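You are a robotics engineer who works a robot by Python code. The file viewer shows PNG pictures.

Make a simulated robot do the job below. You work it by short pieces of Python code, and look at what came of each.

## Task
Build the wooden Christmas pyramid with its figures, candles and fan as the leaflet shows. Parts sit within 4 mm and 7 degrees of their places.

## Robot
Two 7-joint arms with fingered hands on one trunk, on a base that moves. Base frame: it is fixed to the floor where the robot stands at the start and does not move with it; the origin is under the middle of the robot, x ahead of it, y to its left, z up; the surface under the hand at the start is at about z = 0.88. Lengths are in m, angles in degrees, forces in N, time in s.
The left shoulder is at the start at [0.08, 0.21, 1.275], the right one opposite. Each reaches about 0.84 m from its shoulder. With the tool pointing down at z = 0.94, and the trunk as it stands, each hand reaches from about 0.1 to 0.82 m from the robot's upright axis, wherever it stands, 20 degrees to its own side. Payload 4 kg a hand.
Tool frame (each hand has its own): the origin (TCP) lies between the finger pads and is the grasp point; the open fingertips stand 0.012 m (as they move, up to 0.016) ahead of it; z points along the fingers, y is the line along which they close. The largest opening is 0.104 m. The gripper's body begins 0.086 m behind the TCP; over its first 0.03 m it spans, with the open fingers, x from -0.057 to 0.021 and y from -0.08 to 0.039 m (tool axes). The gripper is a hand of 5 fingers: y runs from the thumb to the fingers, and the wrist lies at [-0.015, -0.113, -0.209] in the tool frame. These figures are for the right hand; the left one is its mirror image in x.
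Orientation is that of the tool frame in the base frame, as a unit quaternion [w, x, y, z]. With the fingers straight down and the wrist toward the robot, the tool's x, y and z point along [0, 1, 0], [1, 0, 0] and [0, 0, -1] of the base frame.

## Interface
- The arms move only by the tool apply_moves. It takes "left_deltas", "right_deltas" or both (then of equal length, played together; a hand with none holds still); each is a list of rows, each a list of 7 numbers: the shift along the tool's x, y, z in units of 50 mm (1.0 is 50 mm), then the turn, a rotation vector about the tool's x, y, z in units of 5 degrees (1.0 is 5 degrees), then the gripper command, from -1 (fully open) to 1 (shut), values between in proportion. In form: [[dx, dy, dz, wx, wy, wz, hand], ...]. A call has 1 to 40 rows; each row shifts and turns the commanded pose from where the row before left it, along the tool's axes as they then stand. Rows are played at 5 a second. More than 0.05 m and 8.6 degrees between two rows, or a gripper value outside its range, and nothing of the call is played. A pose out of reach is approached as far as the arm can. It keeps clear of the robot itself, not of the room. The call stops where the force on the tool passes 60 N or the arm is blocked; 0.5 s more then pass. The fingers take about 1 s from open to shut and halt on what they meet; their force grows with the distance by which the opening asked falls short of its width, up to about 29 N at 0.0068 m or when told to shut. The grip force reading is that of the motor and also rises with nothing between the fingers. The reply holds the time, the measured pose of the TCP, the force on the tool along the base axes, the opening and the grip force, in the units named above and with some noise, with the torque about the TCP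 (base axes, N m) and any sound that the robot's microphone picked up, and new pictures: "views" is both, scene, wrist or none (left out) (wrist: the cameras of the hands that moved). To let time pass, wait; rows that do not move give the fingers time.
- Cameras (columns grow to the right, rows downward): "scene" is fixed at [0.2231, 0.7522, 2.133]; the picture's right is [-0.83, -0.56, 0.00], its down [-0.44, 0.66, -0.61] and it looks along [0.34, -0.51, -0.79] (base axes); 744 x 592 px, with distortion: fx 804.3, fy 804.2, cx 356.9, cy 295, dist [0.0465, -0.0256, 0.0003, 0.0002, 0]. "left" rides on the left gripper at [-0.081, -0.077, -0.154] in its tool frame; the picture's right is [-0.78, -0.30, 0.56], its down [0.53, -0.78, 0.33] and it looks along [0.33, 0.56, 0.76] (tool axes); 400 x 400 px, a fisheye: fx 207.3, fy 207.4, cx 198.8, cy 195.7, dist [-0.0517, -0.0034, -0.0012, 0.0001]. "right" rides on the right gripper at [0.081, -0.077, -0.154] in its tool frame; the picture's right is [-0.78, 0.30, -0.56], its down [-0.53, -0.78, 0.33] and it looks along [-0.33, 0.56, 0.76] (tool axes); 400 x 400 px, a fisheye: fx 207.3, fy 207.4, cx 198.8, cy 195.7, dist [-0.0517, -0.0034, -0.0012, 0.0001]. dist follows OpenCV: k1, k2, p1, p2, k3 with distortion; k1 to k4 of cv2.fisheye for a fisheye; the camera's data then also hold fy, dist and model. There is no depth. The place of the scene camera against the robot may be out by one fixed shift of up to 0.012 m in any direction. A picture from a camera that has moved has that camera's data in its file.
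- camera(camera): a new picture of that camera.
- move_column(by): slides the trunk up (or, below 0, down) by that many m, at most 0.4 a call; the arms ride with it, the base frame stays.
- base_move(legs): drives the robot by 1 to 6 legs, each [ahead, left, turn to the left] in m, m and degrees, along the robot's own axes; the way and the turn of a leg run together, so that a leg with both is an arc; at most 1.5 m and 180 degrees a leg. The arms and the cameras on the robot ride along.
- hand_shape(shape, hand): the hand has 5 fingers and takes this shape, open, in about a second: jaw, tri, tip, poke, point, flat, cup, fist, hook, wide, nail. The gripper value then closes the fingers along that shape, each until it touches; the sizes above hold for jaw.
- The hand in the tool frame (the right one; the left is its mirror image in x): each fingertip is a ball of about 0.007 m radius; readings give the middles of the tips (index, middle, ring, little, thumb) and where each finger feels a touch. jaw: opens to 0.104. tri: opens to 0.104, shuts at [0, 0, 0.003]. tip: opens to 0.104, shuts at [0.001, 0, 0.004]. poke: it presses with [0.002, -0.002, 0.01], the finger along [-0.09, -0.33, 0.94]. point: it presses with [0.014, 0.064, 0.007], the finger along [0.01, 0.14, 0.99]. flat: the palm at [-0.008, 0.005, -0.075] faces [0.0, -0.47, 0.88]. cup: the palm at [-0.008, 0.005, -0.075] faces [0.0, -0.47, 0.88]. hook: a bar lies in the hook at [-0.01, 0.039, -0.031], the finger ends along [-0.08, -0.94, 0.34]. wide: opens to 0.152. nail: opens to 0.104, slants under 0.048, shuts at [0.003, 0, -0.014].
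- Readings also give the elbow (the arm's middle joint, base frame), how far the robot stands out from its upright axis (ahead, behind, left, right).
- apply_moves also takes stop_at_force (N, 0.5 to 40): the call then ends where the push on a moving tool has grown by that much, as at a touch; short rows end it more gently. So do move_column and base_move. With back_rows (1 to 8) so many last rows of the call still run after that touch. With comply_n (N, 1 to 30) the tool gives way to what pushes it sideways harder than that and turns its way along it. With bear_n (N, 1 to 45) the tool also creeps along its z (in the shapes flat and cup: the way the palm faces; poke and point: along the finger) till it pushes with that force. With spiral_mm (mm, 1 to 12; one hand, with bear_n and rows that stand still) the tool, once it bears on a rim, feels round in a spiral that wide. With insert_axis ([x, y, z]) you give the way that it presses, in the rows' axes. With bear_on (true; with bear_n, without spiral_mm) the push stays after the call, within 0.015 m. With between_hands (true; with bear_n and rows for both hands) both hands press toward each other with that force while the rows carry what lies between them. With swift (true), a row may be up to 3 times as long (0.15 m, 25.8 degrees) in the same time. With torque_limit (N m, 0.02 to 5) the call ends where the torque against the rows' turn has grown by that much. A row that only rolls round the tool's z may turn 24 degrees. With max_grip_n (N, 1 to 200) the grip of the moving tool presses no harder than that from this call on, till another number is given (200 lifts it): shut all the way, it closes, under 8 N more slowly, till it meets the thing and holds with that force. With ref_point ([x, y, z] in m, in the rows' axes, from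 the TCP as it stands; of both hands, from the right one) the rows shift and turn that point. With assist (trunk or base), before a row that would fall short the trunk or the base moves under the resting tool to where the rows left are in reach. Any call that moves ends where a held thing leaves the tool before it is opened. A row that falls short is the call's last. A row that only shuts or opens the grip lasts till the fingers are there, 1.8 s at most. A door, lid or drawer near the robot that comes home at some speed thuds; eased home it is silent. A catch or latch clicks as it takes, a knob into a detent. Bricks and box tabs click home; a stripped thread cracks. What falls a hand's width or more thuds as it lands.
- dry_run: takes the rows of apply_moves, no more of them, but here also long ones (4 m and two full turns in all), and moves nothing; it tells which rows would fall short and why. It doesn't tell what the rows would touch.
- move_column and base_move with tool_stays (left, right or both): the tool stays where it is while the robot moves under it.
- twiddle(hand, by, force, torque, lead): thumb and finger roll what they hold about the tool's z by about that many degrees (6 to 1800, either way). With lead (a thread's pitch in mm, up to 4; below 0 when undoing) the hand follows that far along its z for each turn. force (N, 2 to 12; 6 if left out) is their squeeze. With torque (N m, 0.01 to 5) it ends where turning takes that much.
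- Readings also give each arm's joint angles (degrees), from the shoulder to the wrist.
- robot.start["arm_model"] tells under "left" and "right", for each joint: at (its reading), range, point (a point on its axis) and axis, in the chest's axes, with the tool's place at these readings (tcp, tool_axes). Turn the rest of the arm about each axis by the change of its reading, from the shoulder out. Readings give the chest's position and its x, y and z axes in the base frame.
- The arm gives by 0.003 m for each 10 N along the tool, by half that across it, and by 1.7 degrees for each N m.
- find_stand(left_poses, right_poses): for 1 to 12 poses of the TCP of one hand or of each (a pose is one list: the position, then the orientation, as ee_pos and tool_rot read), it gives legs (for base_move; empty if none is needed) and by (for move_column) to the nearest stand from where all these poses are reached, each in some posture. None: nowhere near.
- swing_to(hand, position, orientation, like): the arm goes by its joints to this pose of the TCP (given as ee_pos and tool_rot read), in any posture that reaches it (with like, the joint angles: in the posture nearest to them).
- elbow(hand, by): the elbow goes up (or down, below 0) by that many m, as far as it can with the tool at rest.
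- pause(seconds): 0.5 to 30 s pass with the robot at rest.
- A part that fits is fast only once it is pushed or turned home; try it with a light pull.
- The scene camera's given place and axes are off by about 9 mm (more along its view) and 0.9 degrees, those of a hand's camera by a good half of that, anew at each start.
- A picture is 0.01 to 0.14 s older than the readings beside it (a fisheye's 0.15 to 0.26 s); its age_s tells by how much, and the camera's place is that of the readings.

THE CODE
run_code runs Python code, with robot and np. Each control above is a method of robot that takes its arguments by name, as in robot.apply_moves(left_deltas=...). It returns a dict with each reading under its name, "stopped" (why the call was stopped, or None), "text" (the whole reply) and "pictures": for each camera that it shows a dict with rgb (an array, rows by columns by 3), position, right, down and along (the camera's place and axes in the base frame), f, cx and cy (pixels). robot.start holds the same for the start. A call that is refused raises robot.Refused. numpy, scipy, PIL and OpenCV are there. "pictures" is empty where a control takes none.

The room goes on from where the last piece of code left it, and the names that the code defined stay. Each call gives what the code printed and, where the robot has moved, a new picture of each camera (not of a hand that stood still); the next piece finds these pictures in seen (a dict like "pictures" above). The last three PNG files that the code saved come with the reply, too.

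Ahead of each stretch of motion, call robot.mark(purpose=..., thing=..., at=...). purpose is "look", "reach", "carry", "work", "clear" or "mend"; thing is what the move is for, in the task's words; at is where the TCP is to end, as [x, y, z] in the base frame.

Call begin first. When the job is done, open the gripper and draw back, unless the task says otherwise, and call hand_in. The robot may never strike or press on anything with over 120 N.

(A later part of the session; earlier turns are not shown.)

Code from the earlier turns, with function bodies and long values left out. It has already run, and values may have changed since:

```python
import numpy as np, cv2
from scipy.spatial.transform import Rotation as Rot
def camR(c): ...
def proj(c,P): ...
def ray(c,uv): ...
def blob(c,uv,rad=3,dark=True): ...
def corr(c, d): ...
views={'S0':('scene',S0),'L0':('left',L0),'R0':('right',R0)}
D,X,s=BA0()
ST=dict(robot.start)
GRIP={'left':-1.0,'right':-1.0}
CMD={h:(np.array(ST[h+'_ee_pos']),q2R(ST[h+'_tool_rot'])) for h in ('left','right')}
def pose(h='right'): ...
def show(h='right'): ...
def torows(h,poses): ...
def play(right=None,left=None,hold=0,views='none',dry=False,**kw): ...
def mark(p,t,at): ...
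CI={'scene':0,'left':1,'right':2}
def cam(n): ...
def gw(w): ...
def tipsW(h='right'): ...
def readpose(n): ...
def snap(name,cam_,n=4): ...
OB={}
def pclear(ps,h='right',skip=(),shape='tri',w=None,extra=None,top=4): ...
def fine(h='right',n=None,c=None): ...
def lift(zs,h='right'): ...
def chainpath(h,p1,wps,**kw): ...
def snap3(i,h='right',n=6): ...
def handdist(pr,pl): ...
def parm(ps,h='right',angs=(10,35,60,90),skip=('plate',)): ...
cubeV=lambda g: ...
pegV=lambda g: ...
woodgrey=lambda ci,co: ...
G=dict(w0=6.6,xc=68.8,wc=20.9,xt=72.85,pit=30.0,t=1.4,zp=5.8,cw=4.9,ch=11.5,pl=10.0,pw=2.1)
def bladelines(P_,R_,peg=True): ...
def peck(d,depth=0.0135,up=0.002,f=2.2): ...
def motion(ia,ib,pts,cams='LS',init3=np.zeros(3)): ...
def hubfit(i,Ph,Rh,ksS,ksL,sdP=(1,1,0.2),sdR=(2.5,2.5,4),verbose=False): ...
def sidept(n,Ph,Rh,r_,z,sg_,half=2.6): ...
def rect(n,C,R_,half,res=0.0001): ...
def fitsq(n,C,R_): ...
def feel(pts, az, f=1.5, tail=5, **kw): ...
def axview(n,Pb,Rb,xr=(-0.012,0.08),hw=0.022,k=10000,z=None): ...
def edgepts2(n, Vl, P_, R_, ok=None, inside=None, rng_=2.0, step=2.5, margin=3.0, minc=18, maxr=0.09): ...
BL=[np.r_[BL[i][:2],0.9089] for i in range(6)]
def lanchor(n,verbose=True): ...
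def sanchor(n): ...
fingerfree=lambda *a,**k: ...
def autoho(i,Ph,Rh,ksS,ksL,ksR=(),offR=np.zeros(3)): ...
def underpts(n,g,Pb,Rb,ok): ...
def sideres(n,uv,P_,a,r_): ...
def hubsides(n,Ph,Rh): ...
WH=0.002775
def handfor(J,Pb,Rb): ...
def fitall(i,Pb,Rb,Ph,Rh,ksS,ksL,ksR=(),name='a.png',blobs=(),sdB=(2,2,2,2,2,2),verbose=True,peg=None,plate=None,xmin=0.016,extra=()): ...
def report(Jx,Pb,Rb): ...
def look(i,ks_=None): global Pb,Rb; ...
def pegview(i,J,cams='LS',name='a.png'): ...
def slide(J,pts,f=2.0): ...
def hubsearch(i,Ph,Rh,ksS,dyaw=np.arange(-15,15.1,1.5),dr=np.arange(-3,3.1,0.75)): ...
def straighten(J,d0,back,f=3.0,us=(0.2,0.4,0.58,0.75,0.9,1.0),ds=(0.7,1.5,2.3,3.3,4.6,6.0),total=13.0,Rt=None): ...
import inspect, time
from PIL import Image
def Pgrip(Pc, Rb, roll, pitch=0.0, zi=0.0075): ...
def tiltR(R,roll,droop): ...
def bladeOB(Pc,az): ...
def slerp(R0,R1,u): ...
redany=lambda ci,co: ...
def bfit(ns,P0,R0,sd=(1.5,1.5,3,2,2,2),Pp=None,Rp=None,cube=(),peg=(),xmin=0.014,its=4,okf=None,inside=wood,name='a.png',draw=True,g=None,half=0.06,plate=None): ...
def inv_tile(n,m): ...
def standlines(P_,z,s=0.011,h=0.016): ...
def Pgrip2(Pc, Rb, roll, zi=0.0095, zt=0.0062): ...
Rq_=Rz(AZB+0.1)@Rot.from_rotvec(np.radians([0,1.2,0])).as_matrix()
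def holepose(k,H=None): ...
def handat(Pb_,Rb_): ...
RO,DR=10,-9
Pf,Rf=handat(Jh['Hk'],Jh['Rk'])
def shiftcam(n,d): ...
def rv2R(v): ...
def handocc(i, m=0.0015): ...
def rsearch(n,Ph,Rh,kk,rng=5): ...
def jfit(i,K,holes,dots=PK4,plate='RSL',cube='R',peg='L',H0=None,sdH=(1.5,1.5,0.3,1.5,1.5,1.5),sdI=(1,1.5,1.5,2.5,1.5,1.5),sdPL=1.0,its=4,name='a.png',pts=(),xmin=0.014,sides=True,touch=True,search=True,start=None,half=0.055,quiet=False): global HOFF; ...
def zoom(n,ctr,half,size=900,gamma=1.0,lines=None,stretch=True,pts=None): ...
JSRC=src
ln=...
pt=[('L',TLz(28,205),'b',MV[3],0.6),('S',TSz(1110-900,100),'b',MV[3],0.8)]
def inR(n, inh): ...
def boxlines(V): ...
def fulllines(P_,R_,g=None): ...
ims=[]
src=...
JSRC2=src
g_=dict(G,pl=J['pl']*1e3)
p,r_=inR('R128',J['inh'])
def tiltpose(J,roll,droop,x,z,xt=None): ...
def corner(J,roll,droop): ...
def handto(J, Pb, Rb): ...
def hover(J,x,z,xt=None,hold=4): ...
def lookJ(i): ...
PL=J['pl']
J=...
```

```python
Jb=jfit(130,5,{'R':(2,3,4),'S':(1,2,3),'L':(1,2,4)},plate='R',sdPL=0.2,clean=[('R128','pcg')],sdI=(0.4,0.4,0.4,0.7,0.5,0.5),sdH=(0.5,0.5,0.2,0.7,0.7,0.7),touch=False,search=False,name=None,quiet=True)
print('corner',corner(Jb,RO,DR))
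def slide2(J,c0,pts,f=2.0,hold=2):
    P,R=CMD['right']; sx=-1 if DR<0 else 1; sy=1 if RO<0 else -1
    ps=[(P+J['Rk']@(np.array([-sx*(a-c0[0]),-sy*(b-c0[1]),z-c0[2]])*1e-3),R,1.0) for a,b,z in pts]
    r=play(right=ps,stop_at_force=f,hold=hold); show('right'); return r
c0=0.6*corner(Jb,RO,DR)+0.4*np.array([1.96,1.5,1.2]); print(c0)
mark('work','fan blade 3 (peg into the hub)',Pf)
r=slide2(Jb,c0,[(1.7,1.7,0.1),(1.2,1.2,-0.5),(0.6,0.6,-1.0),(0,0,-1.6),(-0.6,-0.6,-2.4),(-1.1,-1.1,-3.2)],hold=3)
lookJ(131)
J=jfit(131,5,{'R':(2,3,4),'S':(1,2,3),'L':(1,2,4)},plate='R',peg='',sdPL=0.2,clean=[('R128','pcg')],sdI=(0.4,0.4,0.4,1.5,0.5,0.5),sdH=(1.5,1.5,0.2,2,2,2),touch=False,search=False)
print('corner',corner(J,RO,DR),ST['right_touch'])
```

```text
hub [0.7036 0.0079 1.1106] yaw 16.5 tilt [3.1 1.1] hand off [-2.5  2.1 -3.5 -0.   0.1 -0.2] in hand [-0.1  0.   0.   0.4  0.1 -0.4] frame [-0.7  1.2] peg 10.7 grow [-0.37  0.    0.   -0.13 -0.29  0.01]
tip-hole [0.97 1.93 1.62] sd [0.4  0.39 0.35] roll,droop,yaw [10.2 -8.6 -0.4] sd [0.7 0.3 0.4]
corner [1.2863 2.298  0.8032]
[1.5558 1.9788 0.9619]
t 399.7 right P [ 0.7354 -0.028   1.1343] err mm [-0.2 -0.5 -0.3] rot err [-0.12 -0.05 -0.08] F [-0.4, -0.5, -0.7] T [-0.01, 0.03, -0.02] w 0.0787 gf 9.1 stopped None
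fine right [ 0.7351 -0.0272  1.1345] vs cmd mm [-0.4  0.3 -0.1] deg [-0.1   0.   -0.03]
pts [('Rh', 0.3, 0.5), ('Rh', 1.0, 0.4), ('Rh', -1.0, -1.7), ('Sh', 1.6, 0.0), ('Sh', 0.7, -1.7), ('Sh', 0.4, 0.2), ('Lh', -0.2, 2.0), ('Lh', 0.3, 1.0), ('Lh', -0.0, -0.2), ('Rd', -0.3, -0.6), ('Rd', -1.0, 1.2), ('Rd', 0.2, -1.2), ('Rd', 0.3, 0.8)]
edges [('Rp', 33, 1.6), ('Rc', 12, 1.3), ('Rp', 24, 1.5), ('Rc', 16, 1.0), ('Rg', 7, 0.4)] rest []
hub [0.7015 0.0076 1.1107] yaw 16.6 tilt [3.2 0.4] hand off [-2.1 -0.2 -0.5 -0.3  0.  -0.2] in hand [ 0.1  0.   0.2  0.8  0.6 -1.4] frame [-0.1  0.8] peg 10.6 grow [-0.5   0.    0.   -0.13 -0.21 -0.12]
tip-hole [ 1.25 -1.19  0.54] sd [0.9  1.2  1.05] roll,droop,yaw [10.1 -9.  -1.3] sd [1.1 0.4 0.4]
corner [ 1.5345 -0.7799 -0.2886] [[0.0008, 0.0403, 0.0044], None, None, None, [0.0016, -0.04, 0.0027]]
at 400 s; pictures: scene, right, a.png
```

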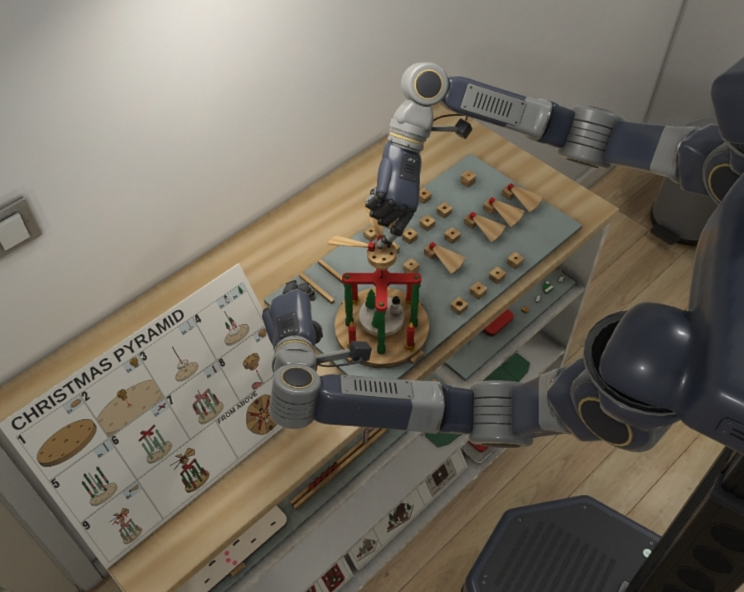

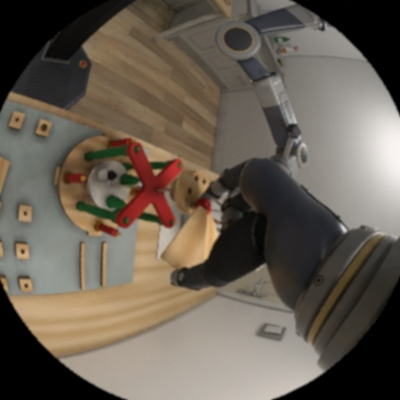

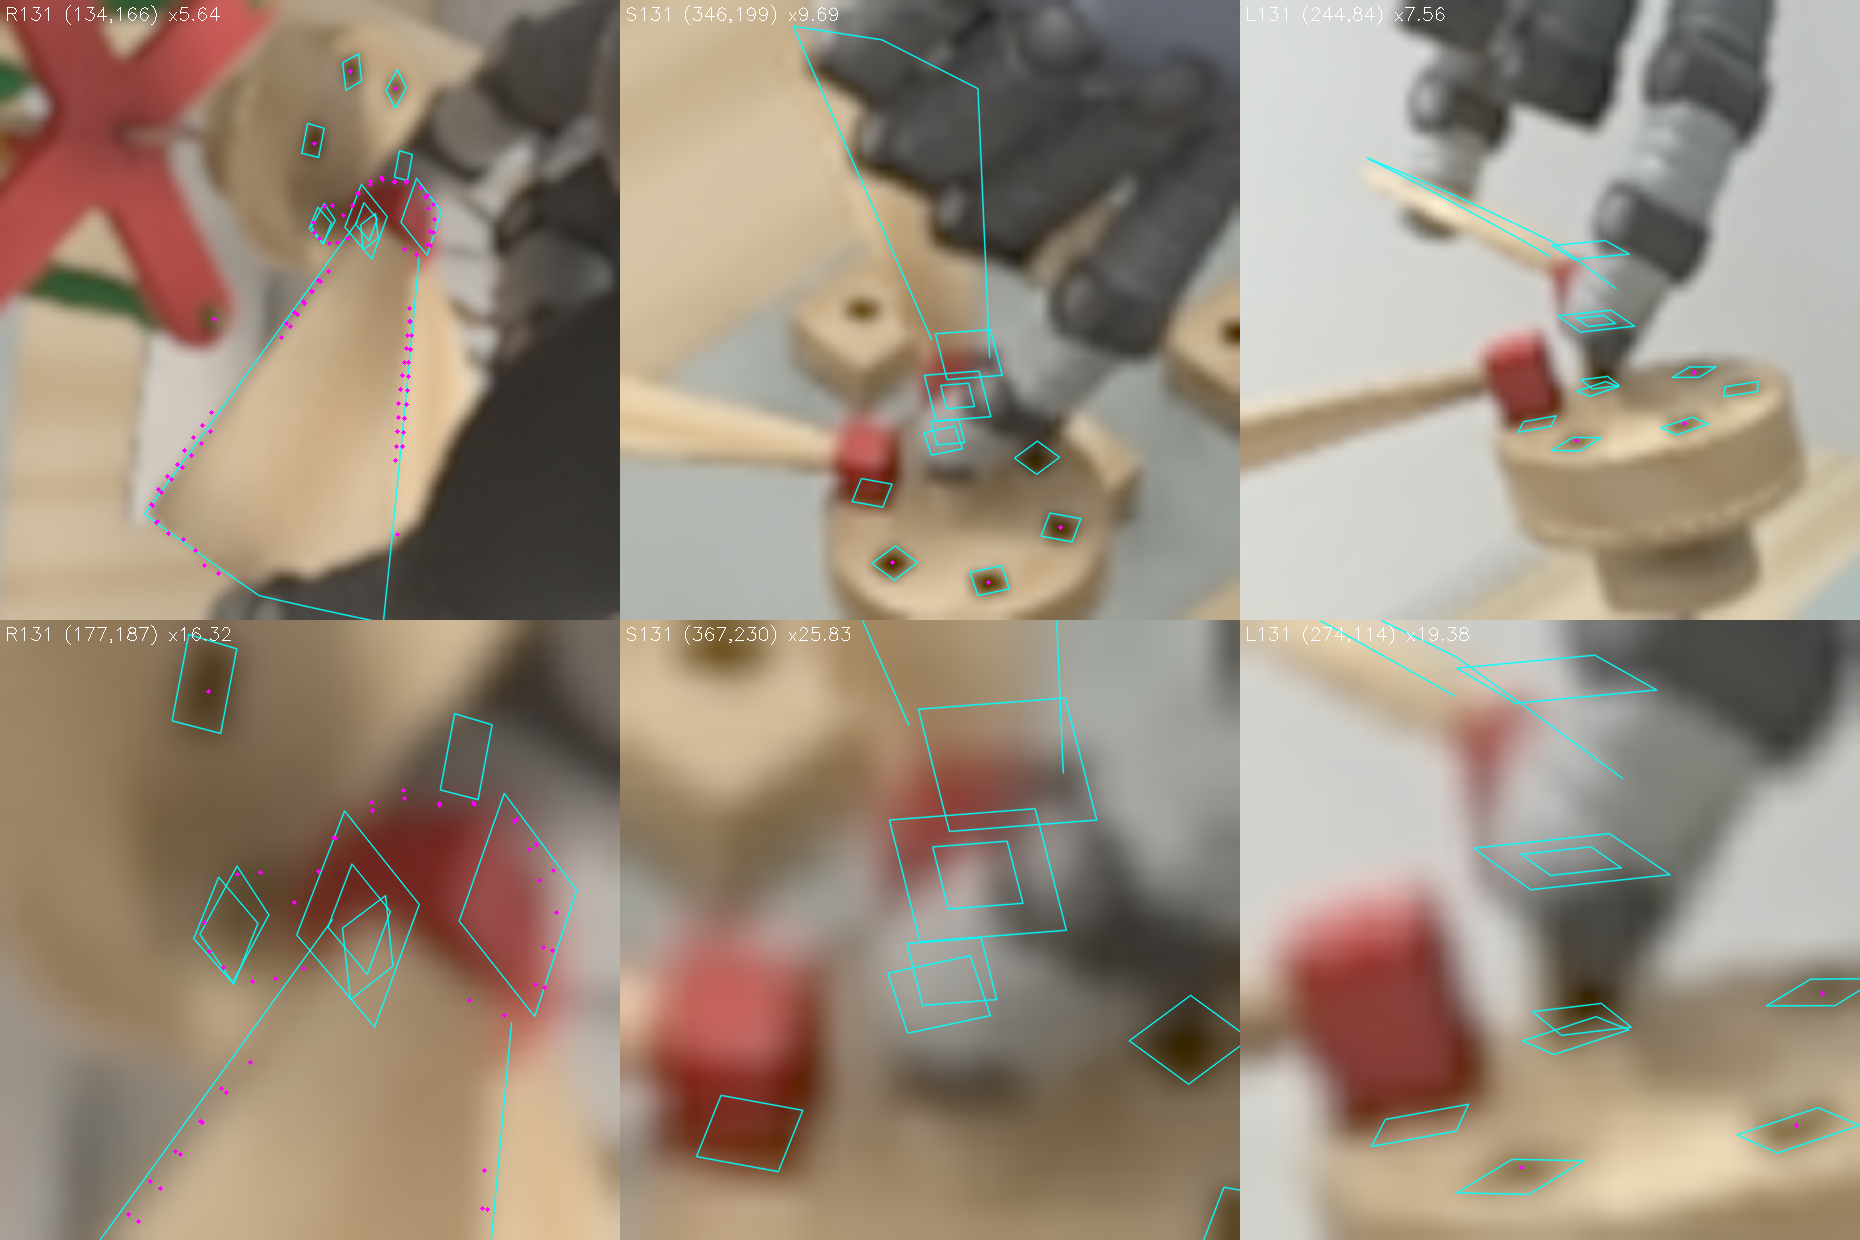

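```python
src=JSRC2.replace("def jfit(i,K,holes,","def jfit(i,K,holes,op=None,")
src=src.replace("out.append(x/np.r_[sdH,3,3,3,","out.append((x-np.r_[np.zeros(6),np.zeros(3) if op is None else op[0],np.zeros(18)])/np.r_[sdH,[3 if op is None else op[1]]*3,")
JSRC3=src; exec(src); HOFF=Jb['x'][6:9]*1e-3
J=jfit(131,5,{'R':(2,3,4),'S':(1,2,3),'L':(1,2,4)},op=(Jb['x'][6:9],0.5),plate='R',peg='',sdPL=0.2,clean=[('R128','pcg')],sdI=(0.4,0.4,0.4,1.5,0.5,0.5),sdH=(1.5,1.5,0.2,2,2,2),touch=False,search=False)
print('corner',corner(J,RO,DR)); print('tips in blade',((np.array(ST['right_fingertips'])[[0,4]]-J['inh'][0])@J['inh'][1]*1e3).round(1))
```

```text
pts [('Rh', 0.5, 0.8), ('Rh', 1.1, 0.5), ('Rh', -0.9, -0.9), ('Sh', 1.7, 0.0), ('Sh', 0.8, -1.5), ('Sh', 0.5, 0.3), ('Lh', -0.2, 2.1), ('Lh', 0.4, 1.3), ('Lh', 0.1, -0.2), ('Rd', 0.2, -0.1), ('Rd', -0.6, 0.3), ('Rd', 0.1, -2.9), ('Rd', 0.0, 1.7)]
edges [('Rp', 33, 1.6), ('Rc', 12, 1.3), ('Rp', 24, 1.5), ('Rc', 16, 1.0), ('Rg', 7, 0.4)] rest []
hub [0.7015 0.0076 1.1107] yaw 16.6 tilt [3.1 0.5] hand off [-2.   2.2 -2.5 -0.   0.  -0.2] in hand [ 0.1  0.   0.2  0.9  0.6 -1.3] frame [-0.4  2. ] peg 10.6 grow [-0.5  -0.    0.   -0.13 -0.2  -0.12]
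tip-hole [-0.4   0.88 -1.35] sd [0.46 0.63 0.63] roll,droop,yaw [10.3 -8.6 -1.3] sd [1.1 0.4 0.4]
corner [-0.1177  1.2841 -2.1711]
tips in blade [[-11.4   2.1   5.5]
 [ 76.4   2.8   5.9]]
at 400 s; pictures: a.png
```

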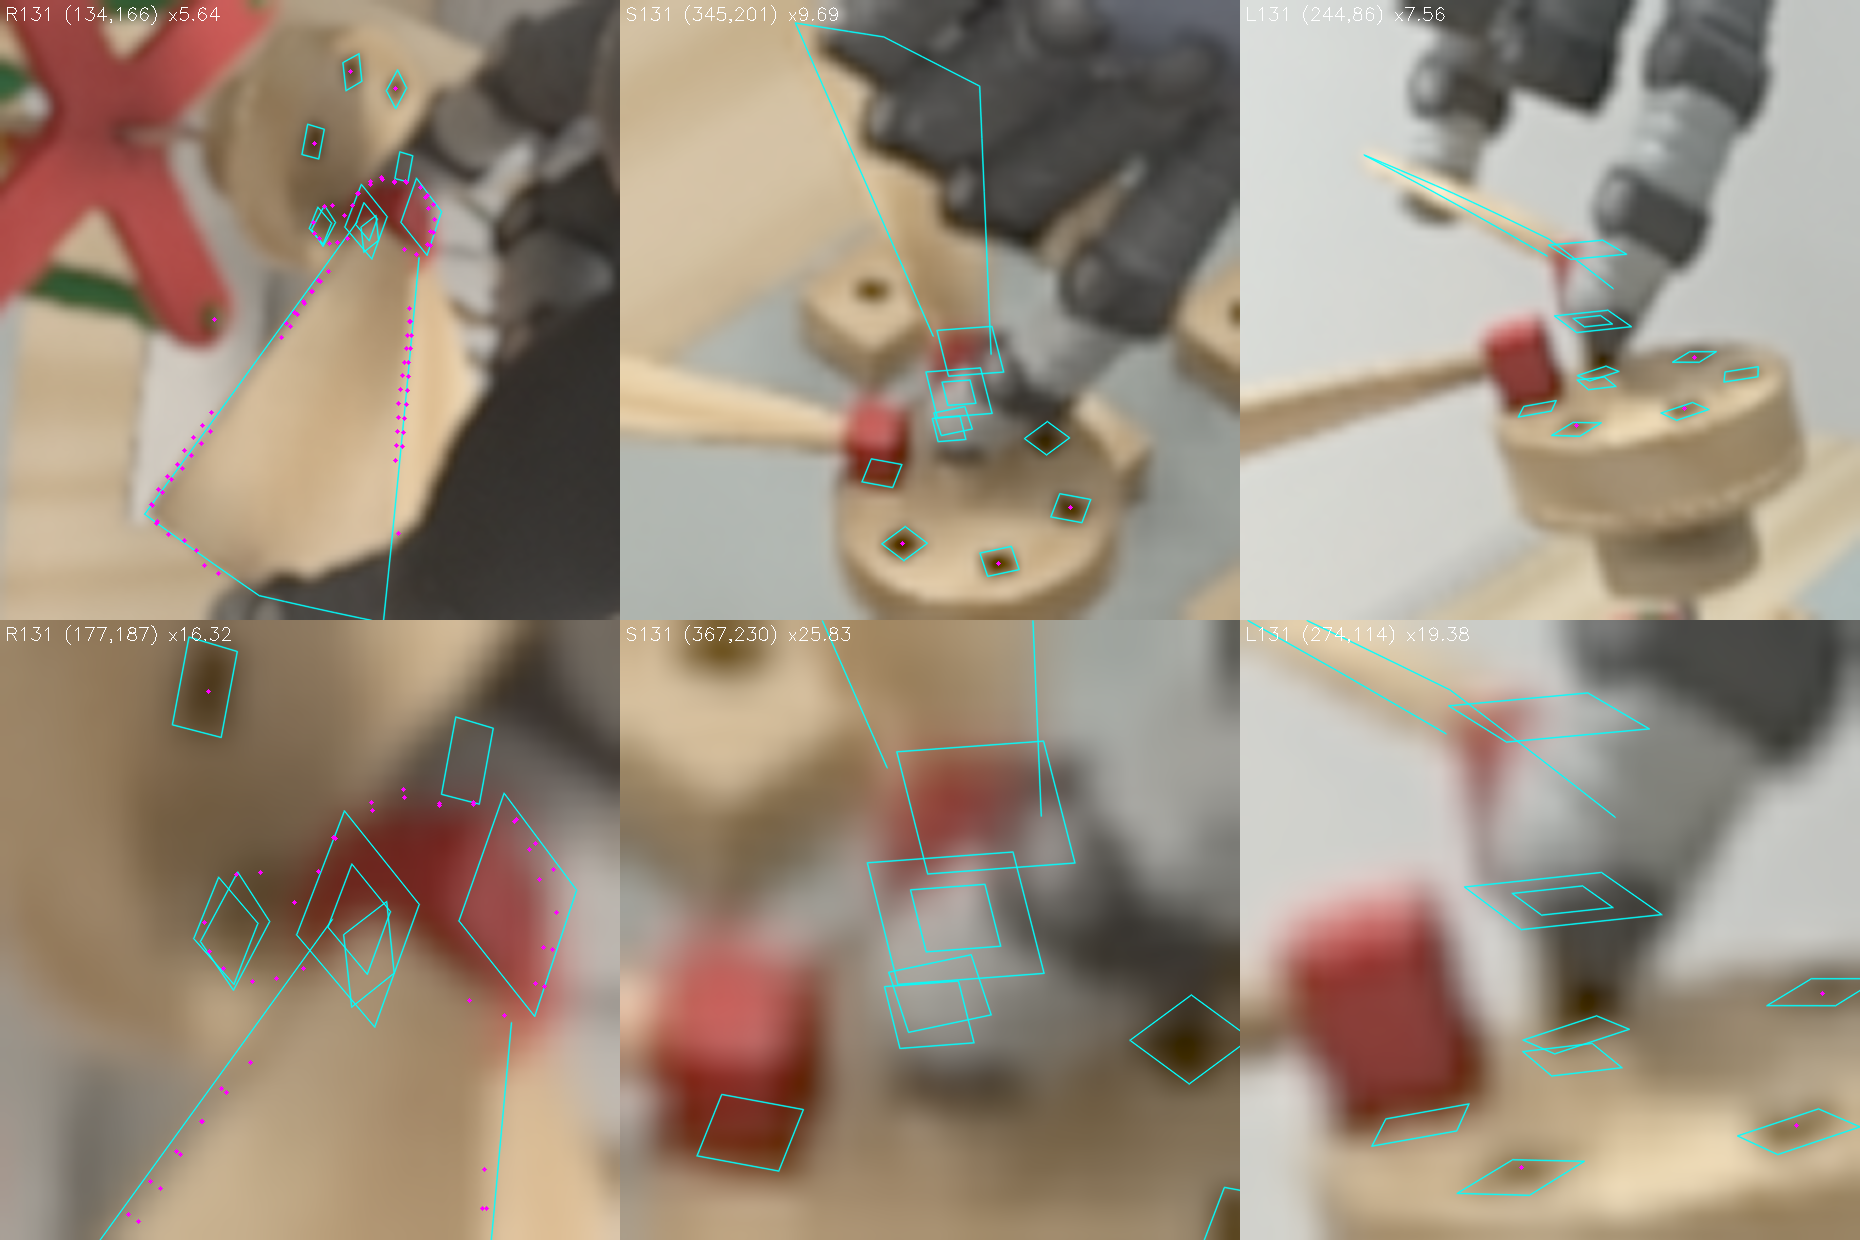

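```python
def straighten2(J,d0,back=(0,0),f=3.0,us=(0.2,0.4,0.58,0.75,0.9,1.0),ds=(0.6,1.3,2.1,3.1,4.3,5.6),total=12.5,Rt=None):
    P,R=CMD['right']; o=J['x'][6:9]*1e-3; piv=J['Pb']-o+J['Rb'][:,2]*(-J['pl']+d0*1e-3*0.7); rv=Rot.from_matrix((J['Rk'] if Rt is None else Rt)@J['Rb'].T).as_rotvec(); ps=[]; back=np.array([back[0],back[1],0.]); ax=J['Rk'][:,2]
    for u,d in zip(us,ds):
        dR=Rot.from_rotvec(rv*u).as_matrix(); ps.append((piv+dR@(P-piv)+back*u-ax*d*1e-3,dR@R,1.0))
    n=int(np.ceil((total-d0-ds[-1])/1.3)); Pl,Rl,_=ps[-1]
    ps+=[(Pl-ax*(total-d0-ds[-1])*1e-3*(i+1)/n,Rl,1.0) for i in range(n)]
    q=R.T@(piv-P); r=play(right=ps,stop_at_force=f,hold=1); show('right'); P2,R2=pose('right'); print('rows',len(ps),'pivot sank',round((piv[2]-(P2+R2@q)[2])*1000,1),ST['right_touch']); return r
r=straighten2(J,2.2,back=(0.0005,0.0003))
lookJ(132)
Jp=J
J=jfit(132,5,{'R':(3,4),'S':(1,2,3),'L':(1,2,3,4)},H0=(Jp['Ph'],Jp['Rh']),op=(Jb['x'][6:9],0.7),plate='R',peg='',sdPL=0.2,sdI=(0.6,0.6,1,2.5,1,1),sdH=(1.5,1.5,0.2,2,2,2),touch=False,search=False)
```

```text
t 402.2 right P [ 0.7408 -0.0257  1.123 ] err mm [0. 0. 0.] rot err [0. 0. 0.] F [0.1, -0.4, 0.9] T [0.04, 0.03, -0.02] w 0.0787 gf 8.9 stopped stopped in row 10 (right hand): the force on the tool changed by as much as was asked; the commanded pose now lies on the row's line, as far along as the tool got
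rows 10 pivot sank 6.9 [[-0.0003, 0.0401, 0.0047], None, None, None, [0.0016, -0.04, 0.0023]]
fine right [ 0.7412 -0.0258  1.1232] vs cmd mm [ 0.4 -0.1  0.2] deg [ 0.04 -0.03 -0.08]
pts [('Rh', 1.3, 0.1), ('Rh', -0.6, -0.4), ('Sh', 0.8, -0.2), ('Sh', 0.5, -2.1), ('Sh', 1.0, 0.4), ('Lh', -1.1, 2.2), ('Lh', 0.8, -0.3), ('Lh', 0.8, 2.0), ('Lh', -0.3, -0.6), ('Rd', -4.0, 3.9), ('Rd', -0.7, -1.8), ('Rd', 0.6, -1.7), ('Rd', 1.0, 1.9)]
edges [('Rp', 33, 0.8), ('Rc', 9, 1.4)] rest []
hub [0.7026 0.0089 1.1108] yaw 15.0 tilt [3.7 1. ] hand off [-2.7  2.1 -2.3 -0.7  0.4  0. ] in hand [ 0.5  0.5  2.6  0.6  0.5 -3.2] frame [-1.1  1.2] peg 10.8 grow [ 0.32  0.    0.   -0.13  0.01  0.  ]
tip-hole [ 0.18  0.29 -5.77] sd [0.87 1.   0.93] roll,droop,yaw [ 0.1 -0.4  0. ] sd [2.1 0.7 0.7]
at 402 s; pictures: scene, right, a.png
```

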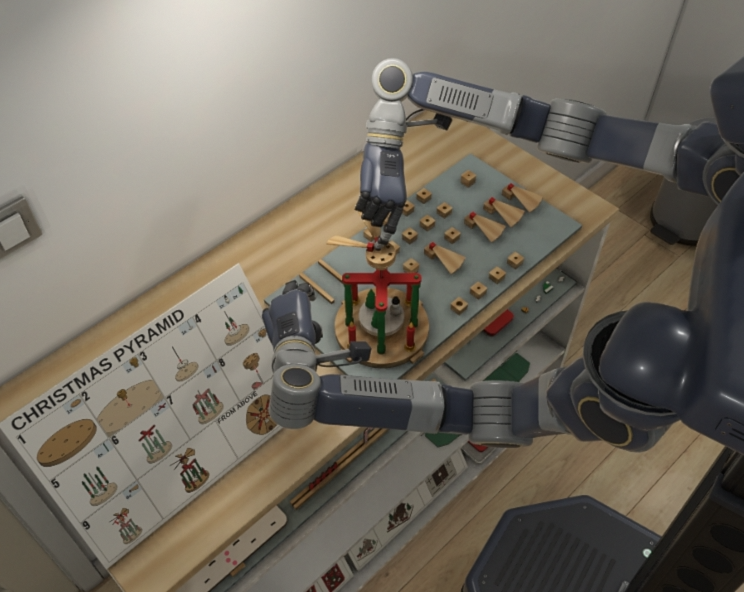

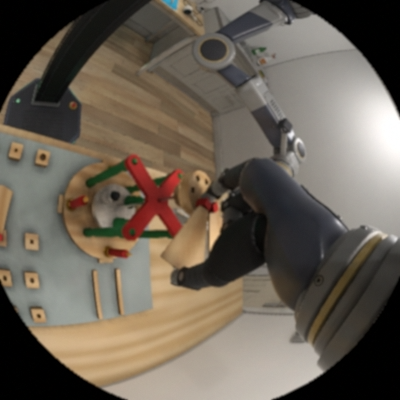

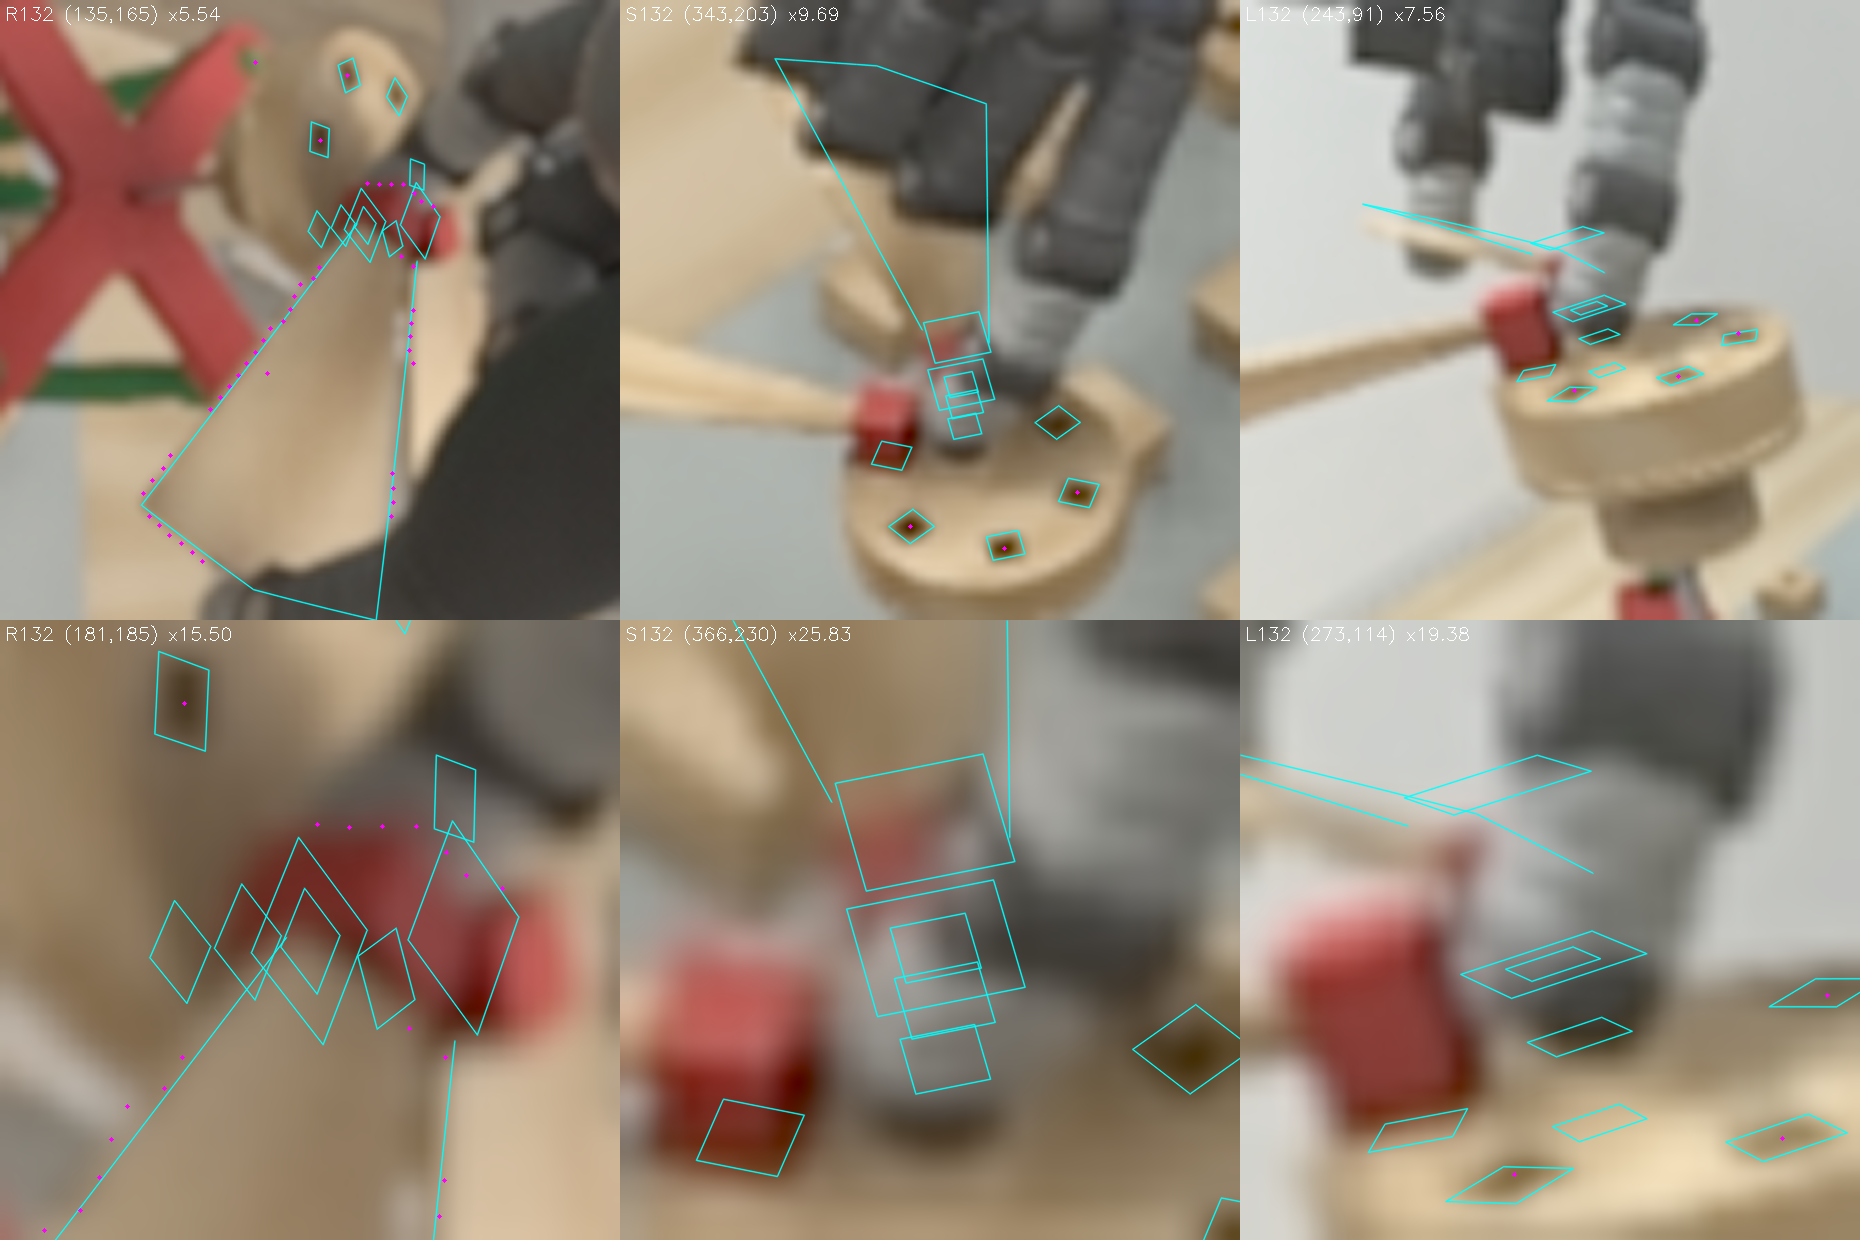

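```python
HUB=(J['Ph'],J['Rh']); OB['fan317']=bladeOB(holepose(5)['Hk']+[0,0,0.002],316); OB['blade3']=[(BL[2][0],BL[2][1],0.89,0.908,0.0156)]
OFFB=np.array([-0.001,0.0004,-0.0013])
def topick(BI,ROLL,via,wopen=0.0865,up=0.03):
    Pg,Rg=Pgrip2(BL[BI]+OFFB,Rq_,ROLL,zi=0.0105,zt=0.0068); P,R=CMD['right']; g=gw(wopen); g2=gw(0.089); ax=HUB[1][:,2]
    ps=[(P+ax*0.0004,R,g)]*2+[(P+ax*z,R,g) for z in (0.003,0.009,0.018)]; n1=len(ps)
    wps=[(P+ax*up,slerp(R,Rg,0.01),g)]+[(np.array(p),slerp(R,Rg,u),g2) for p,u in via]+[(Pg+[0,-0.005,0.09],slerp(R,Rg,0.93),g2),(Pg+[0,0,0.02],Rg,g2)]
    ps=chainpath('right',ps,wps,v=0.038,w=7.8,blend=0.03,ease=False)+[(Pg+[0,0,z],Rg,g2) for z in (0.009,0.003,0)]
    g0=GRIP['right']; GRIP['right']=g; print(len(ps),pclear(ps[n1-1:],'right',shape='tip',top=7),parm(ps,'right'),min(handdist(ps,[CMD['left']]))); GRIP['right']=g0
    return ps,Pg,Rg
ps,Pg,Rg=topick(3,-25,[((0.735,-0.08,1.17),0.2),((0.70,-0.24,1.13),0.6)])
print(robot.dry_run(right_deltas=torows('right',ps))['text'])
```

```text
28 [(-6.0, 'blade4', 'thumb', 21), (-2.7, 'fan317', 'thumb', 0), (6.0, 'hub', 'index', 0), (7.8, 'fan17', 'index', 0), (15.9, 'table', 'thumb', 23), (17.0, 'spindle', 'index', 0), (30.6, 'blade3', 'index', 23)] (114, 'table', 10, 24) 122
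every row is in reach
right fingertips at the last pose, as now bent (base frame): [[0.698, -0.327, 0.919], [0.655, -0.298, 0.977], [0.65, -0.308, 0.99], [0.645, -0.316, 0.999], [0.613, -0.307, 0.913]]
at 402 s; pictures: scene
```

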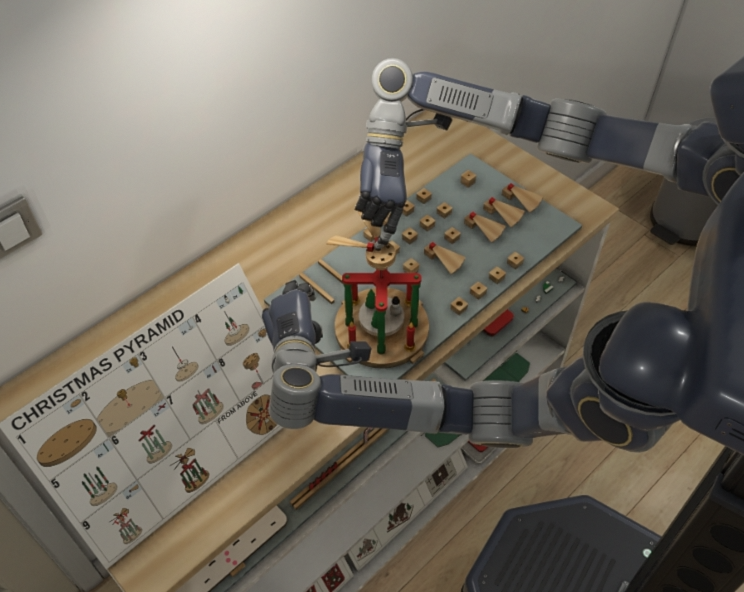

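```python
P,R=CMD['right']; ps[0]=(P,R,ps[0][2])
mark('clear','fan blade 3',ps[5][0]); r=play(right=ps[:6])
mark('reach','fan blade 4',Pg); r=play(right=ps[6:],hold=3); show('right'); print(ST['right_fingertips'])
lookJ(133)
Pq3,Rq3=bfit(['R133'],BL[3]+OFFB,Rq_,cube=['R133'],name='a.png',sd=(1.5,1.5,1.2,2,1,1),okf={'R133':handocc(133,off=np.zeros(3))})
T=tipsW('right'); print('tips in blade frame',((T[[0,4]]-Pq3)@Rq3*1000).round(1),'by plan',((T[[0,4]]-BL[3]-OFFB)@Rq_*1000).round(1))
c=cam('R133')
for k in (0,2):
    u=blob(c,proj(c,BL[k]+OFFB)[0],2.6); r_=ray(c,u); print(k,((c['position']+r_*(0.908-c['position'][2])/r_[2]-BL[k]-OFFB)*1000).round(1))
Ph,Rh=hubsearch(133,*HUB,(1,2,3,4),dr=np.arange(-4,4.1,1),dyaw=np.arange(-6,6.1,1.5)); Ph,Rh=hubfit(133,Ph,Rh,(1,2,3,4),(1,2,3,4),sdP=(2,2,0.3),verbose=True); HUB=(Ph,Rh)
L_=sum([bladelines(holepose(k)['Hk'],holepose(k)['Rk'],peg=False) for k in (0,5)],[])
Image.fromarray(np.hstack([zoom('L133',Ph+[0.01,0,0.003],0.04,lines=L_),zoom('S133',Ph+[0.03,-0.015,0.003],0.075,lines=L_)])).save('b.png')
```

```text
t 409.4 right P [ 0.6565 -0.3155  0.9202] err mm [-1.9 -0.7  1.5] rot err [-0.09  0.1  -0.06] F [-0.5, 0.5, -0.7] T [-0.01, 0.01, -0.02] w 0.0907 gf 0.0 stopped None
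[[0.0006, 0.052, 0.0046], [-0.0086, -0.0049, -0.0471], [-0.025, -0.0067, -0.0566], [-0.0364, -0.009, -0.0616], [-0.0002, -0.0522, 0.0031]]
fine right [ 0.6562 -0.3156  0.9207] vs cmd mm [-2.2 -0.9  2. ] deg [-0.09  0.09 -0.08]
bfit [ 0.6914 -0.3238  0.9084] d [-0.3  0.1  0.8 -5.1 -1.1  0. ] sd [0.4 0.8 0.5 1.2 0.5 0.5] [('R133', 'p', 41, -0.06, 0.48), ('R133', 'c', 15, 0.01, 0.48)]
tips in blade frame [[-16.1   0.5  11.1]
 [ 88.    0.6   6.7]] by plan [[-16.    1.4  11.5]
 [ 88.2   1.4   9.1]]
0 [-0.  -1.1  0.4]
2 [0.3 0.1 0.4]
feat [0.7043 0.0073 1.1109] shift [-0.34 -0.66  0.11] yaw 14.6 tilt [3.23 0.55] ext [] sd [0.15 0.25 0.23 0.62 0.53 0.48] res [ 0.4  0.7 -0.3 -0.8 -0.9 -0.5  0.6 -0.3 -0.9  1.8  0.7 -0.3  0.2  0.4  1.1  0.3 -1.4 -2.6 -2.1 -1.4 -1.9 -2.4  0.8  0.8  0.2  1.2]
at 409 s; pictures: scene, right, a.png, b.png
```

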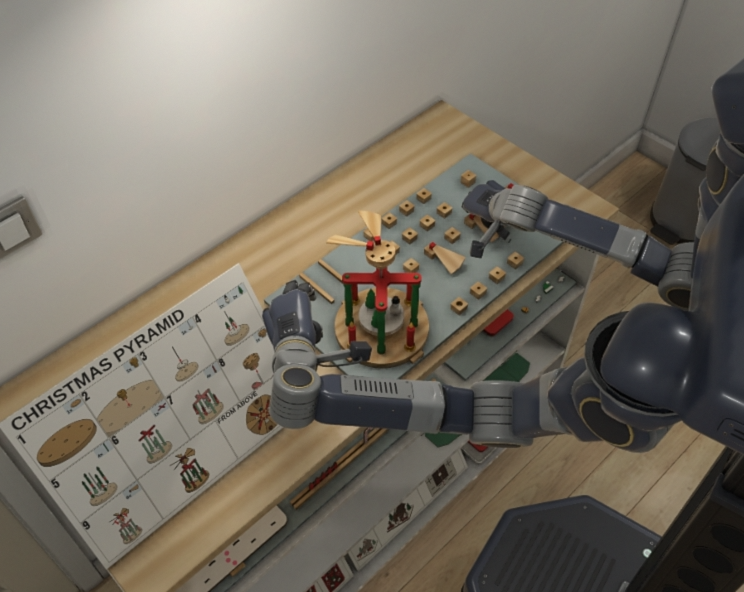

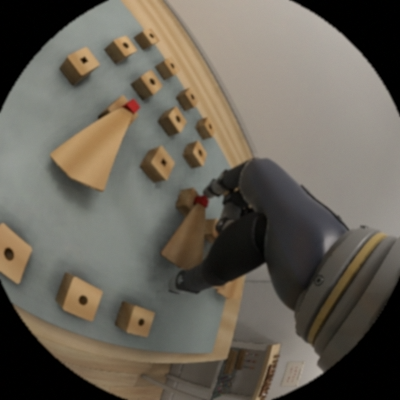

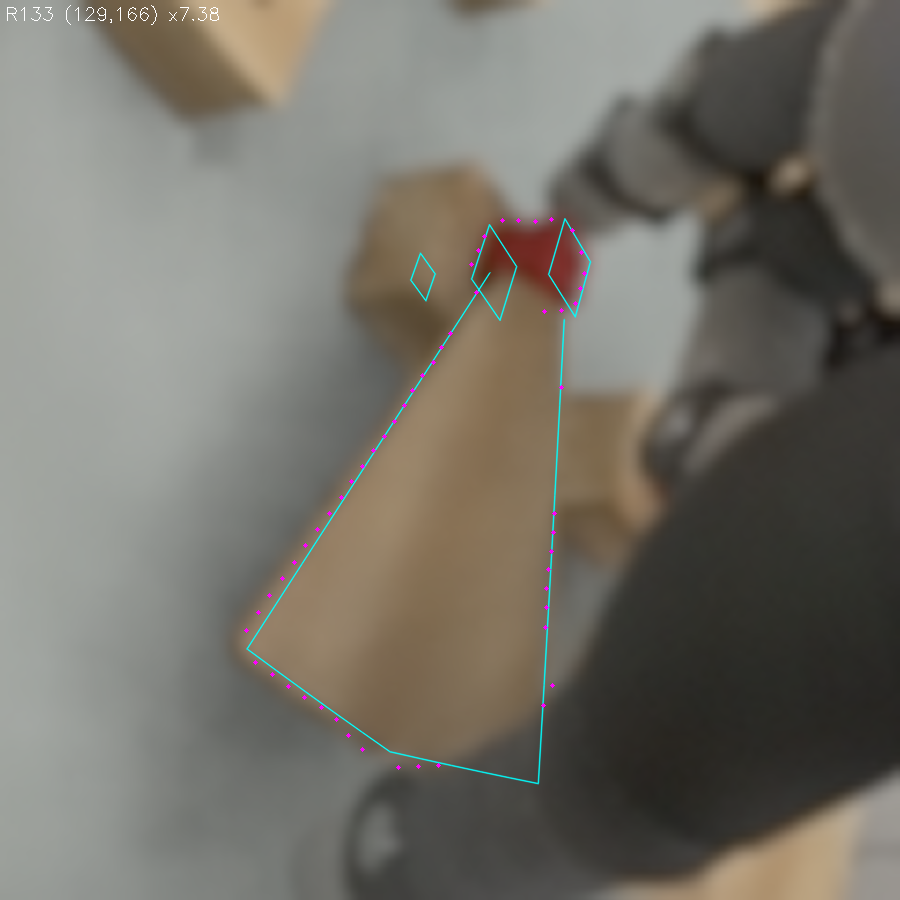

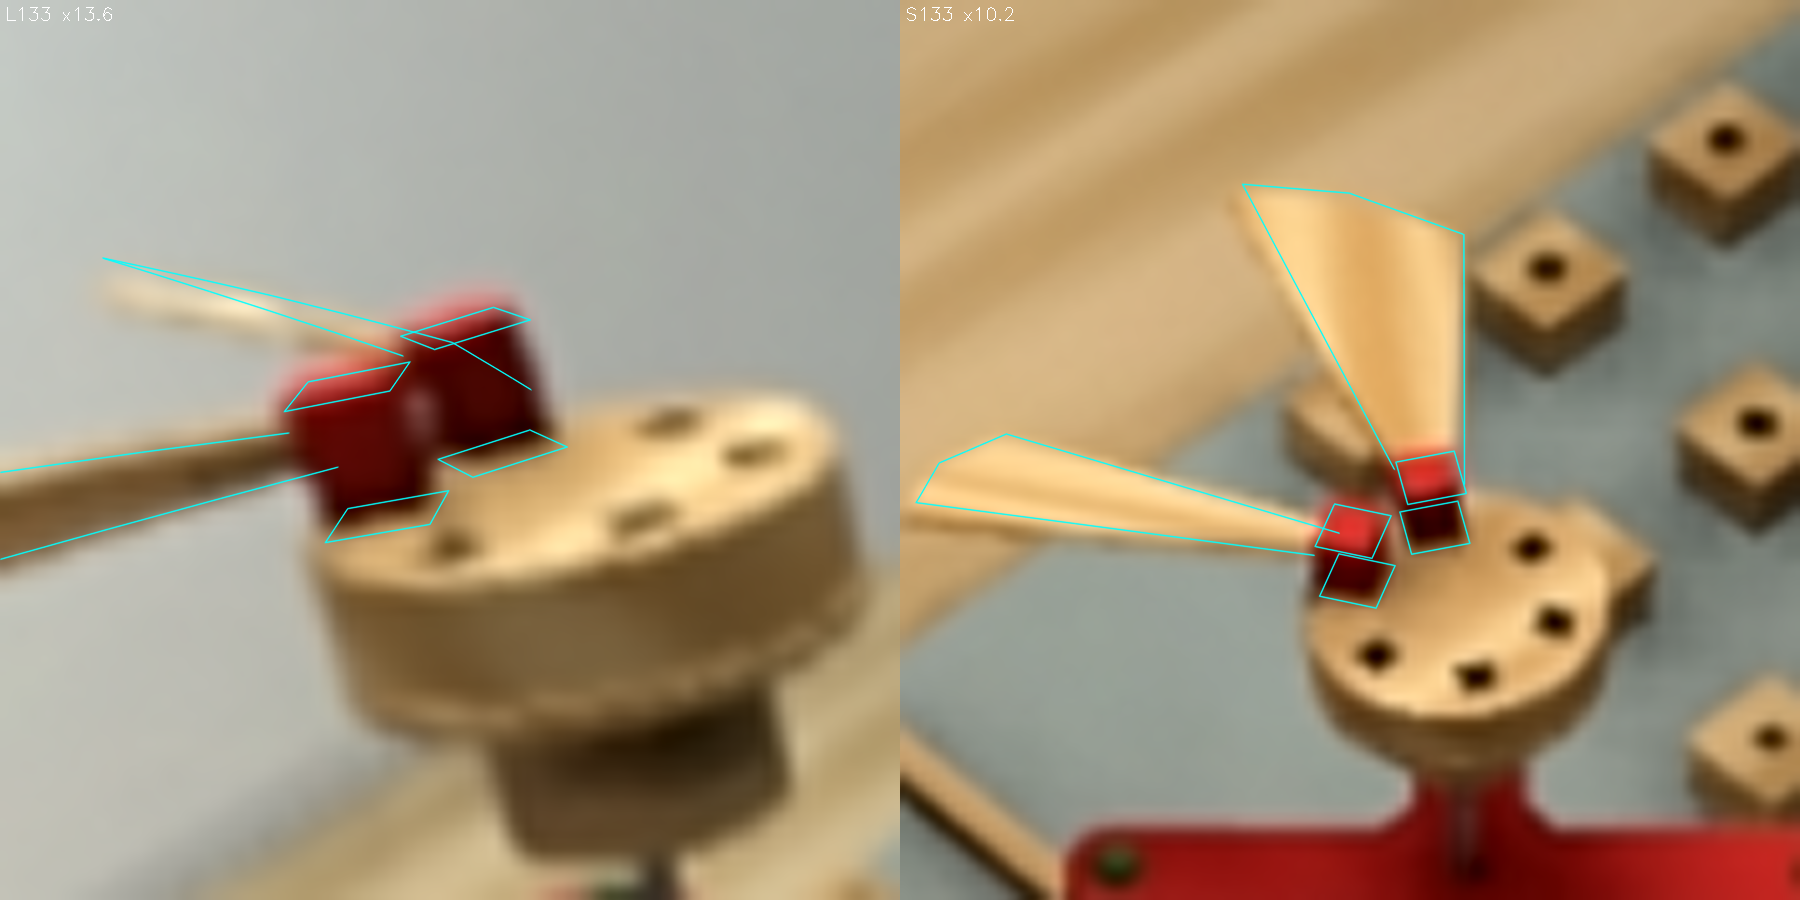

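```python
P,R=CMD['right']; d=Rq_@np.array([-0.0026,-0.001,-0.001])
ps=[(P+d*0.7,R,gw(0.087)),(P+d,R,gw(0.083)),(P+d,R,gw(0.081)),(P+d,R,1.0)]
r=play(right=ps,hold=1,max_grip_n=7.5); show('right'); print(ST['right_fingertips'],ST['right_touch'])
snap('R134','right',4); fine('right','R134')
tc=ST['right_touch']; assert tc[0] and tc[4] and abs(tc[0][1]-tc[4][1]-0.0785)<0.003
P,R=CMD['right']; Pc=BL[3]+OFFB; blT=(R.T@(Pc-P),R.T@Rq_); print(blT[0])
mark('carry','fan blade 4',P+[0,0,0.06])
ps=lift([0.002,0.006,0.011,0.018,0.03,0.042,0.05])
r=play(right=ps,hold=2,max_grip_n=9); show('right'); print(ST['right_fingertips'],ST['right_touch'])
snap('R135','right',8); fine('right','R135'); P,R=CMD['right']
Gp=dict(G,pl=10.7)
Pq5,Rq5=bfit(['R135'],P+R@blT[0],R@blT[1],cube=['R135'],peg=['R135'],name='a.png',sd=(1.5,1.5,1.5,2,1.5,1.5),okf={'R135':handocc(135,off=np.zeros(3))},g=Gp,inside=woodgrey)
T=tipsW('right'); print('tips in blade frame',((T[[0,4]]-Pq5)@Rq5*1000).round(1))
```

```text
t 411.4 right P [ 0.6588 -0.3159  0.9182] err mm [-0.2 -0.7 -1.6] rot err [ 0.09  0.08 -0.  ] F [0.0, 0.0, -0.1] T [0.01, 0.05, -0.05] w 0.0783 gf 7.6 stopped None
[[0.0004, 0.0434, 0.0041], [-0.0089, -0.0018, -0.0591], [-0.0249, -0.0062, -0.0654], [-0.0371, -0.0057, -0.07], [0.0, -0.0439, 0.0044]] [[-0.0001, 0.0397, 0.0049], None, None, None, [0.0011, -0.038, 0.0045]]
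fine right [ 0.6588 -0.3165  0.9182] vs cmd mm [-0.2 -1.3 -1.6] deg [0.01 0.06 0.01]
[0.0056 0.033  0.0113]
t 413.0 right P [ 0.6592 -0.3153  0.9402] err mm [0. 0. 0.] rot err [0. 0. 0.] F [0.7, -0.6, -0.5] T [0.0, 0.03, -0.01] w 0.03 gf 0.0 stopped stopped in row 6 (right hand): the held thing left the tool; the commanded pose is now the measured one
[[-0.0004, 0.0221, 0.0038], [-0.009, -0.0039, -0.047], [-0.0257, -0.0069, -0.0552], [-0.0365, -0.0083, -0.0617], [0.0004, -0.0246, 0.0029]] [[-0.0001, 0.0397, 0.0049], None, None, None, [0.0011, -0.038, 0.0045]]
fine right [ 0.6588 -0.3158  0.9403] vs cmd mm [-0.4 -0.5  0.1] deg [-0.   -0.02 -0.02]
bfit [ 0.6917 -0.3225  0.9285] d [-0.1  0.7 -1.3 -0.   0.4 -0.2] sd [1.5 1.6 1.2 2.  1.5 1.5] [('R135', 'p', 1, -0.08, 0.0)]
tips in blade frame [[11.   2.9 10.3]
 [57.7  1.9  9.3]]
at 414 s; pictures: scene, right, a.png
```

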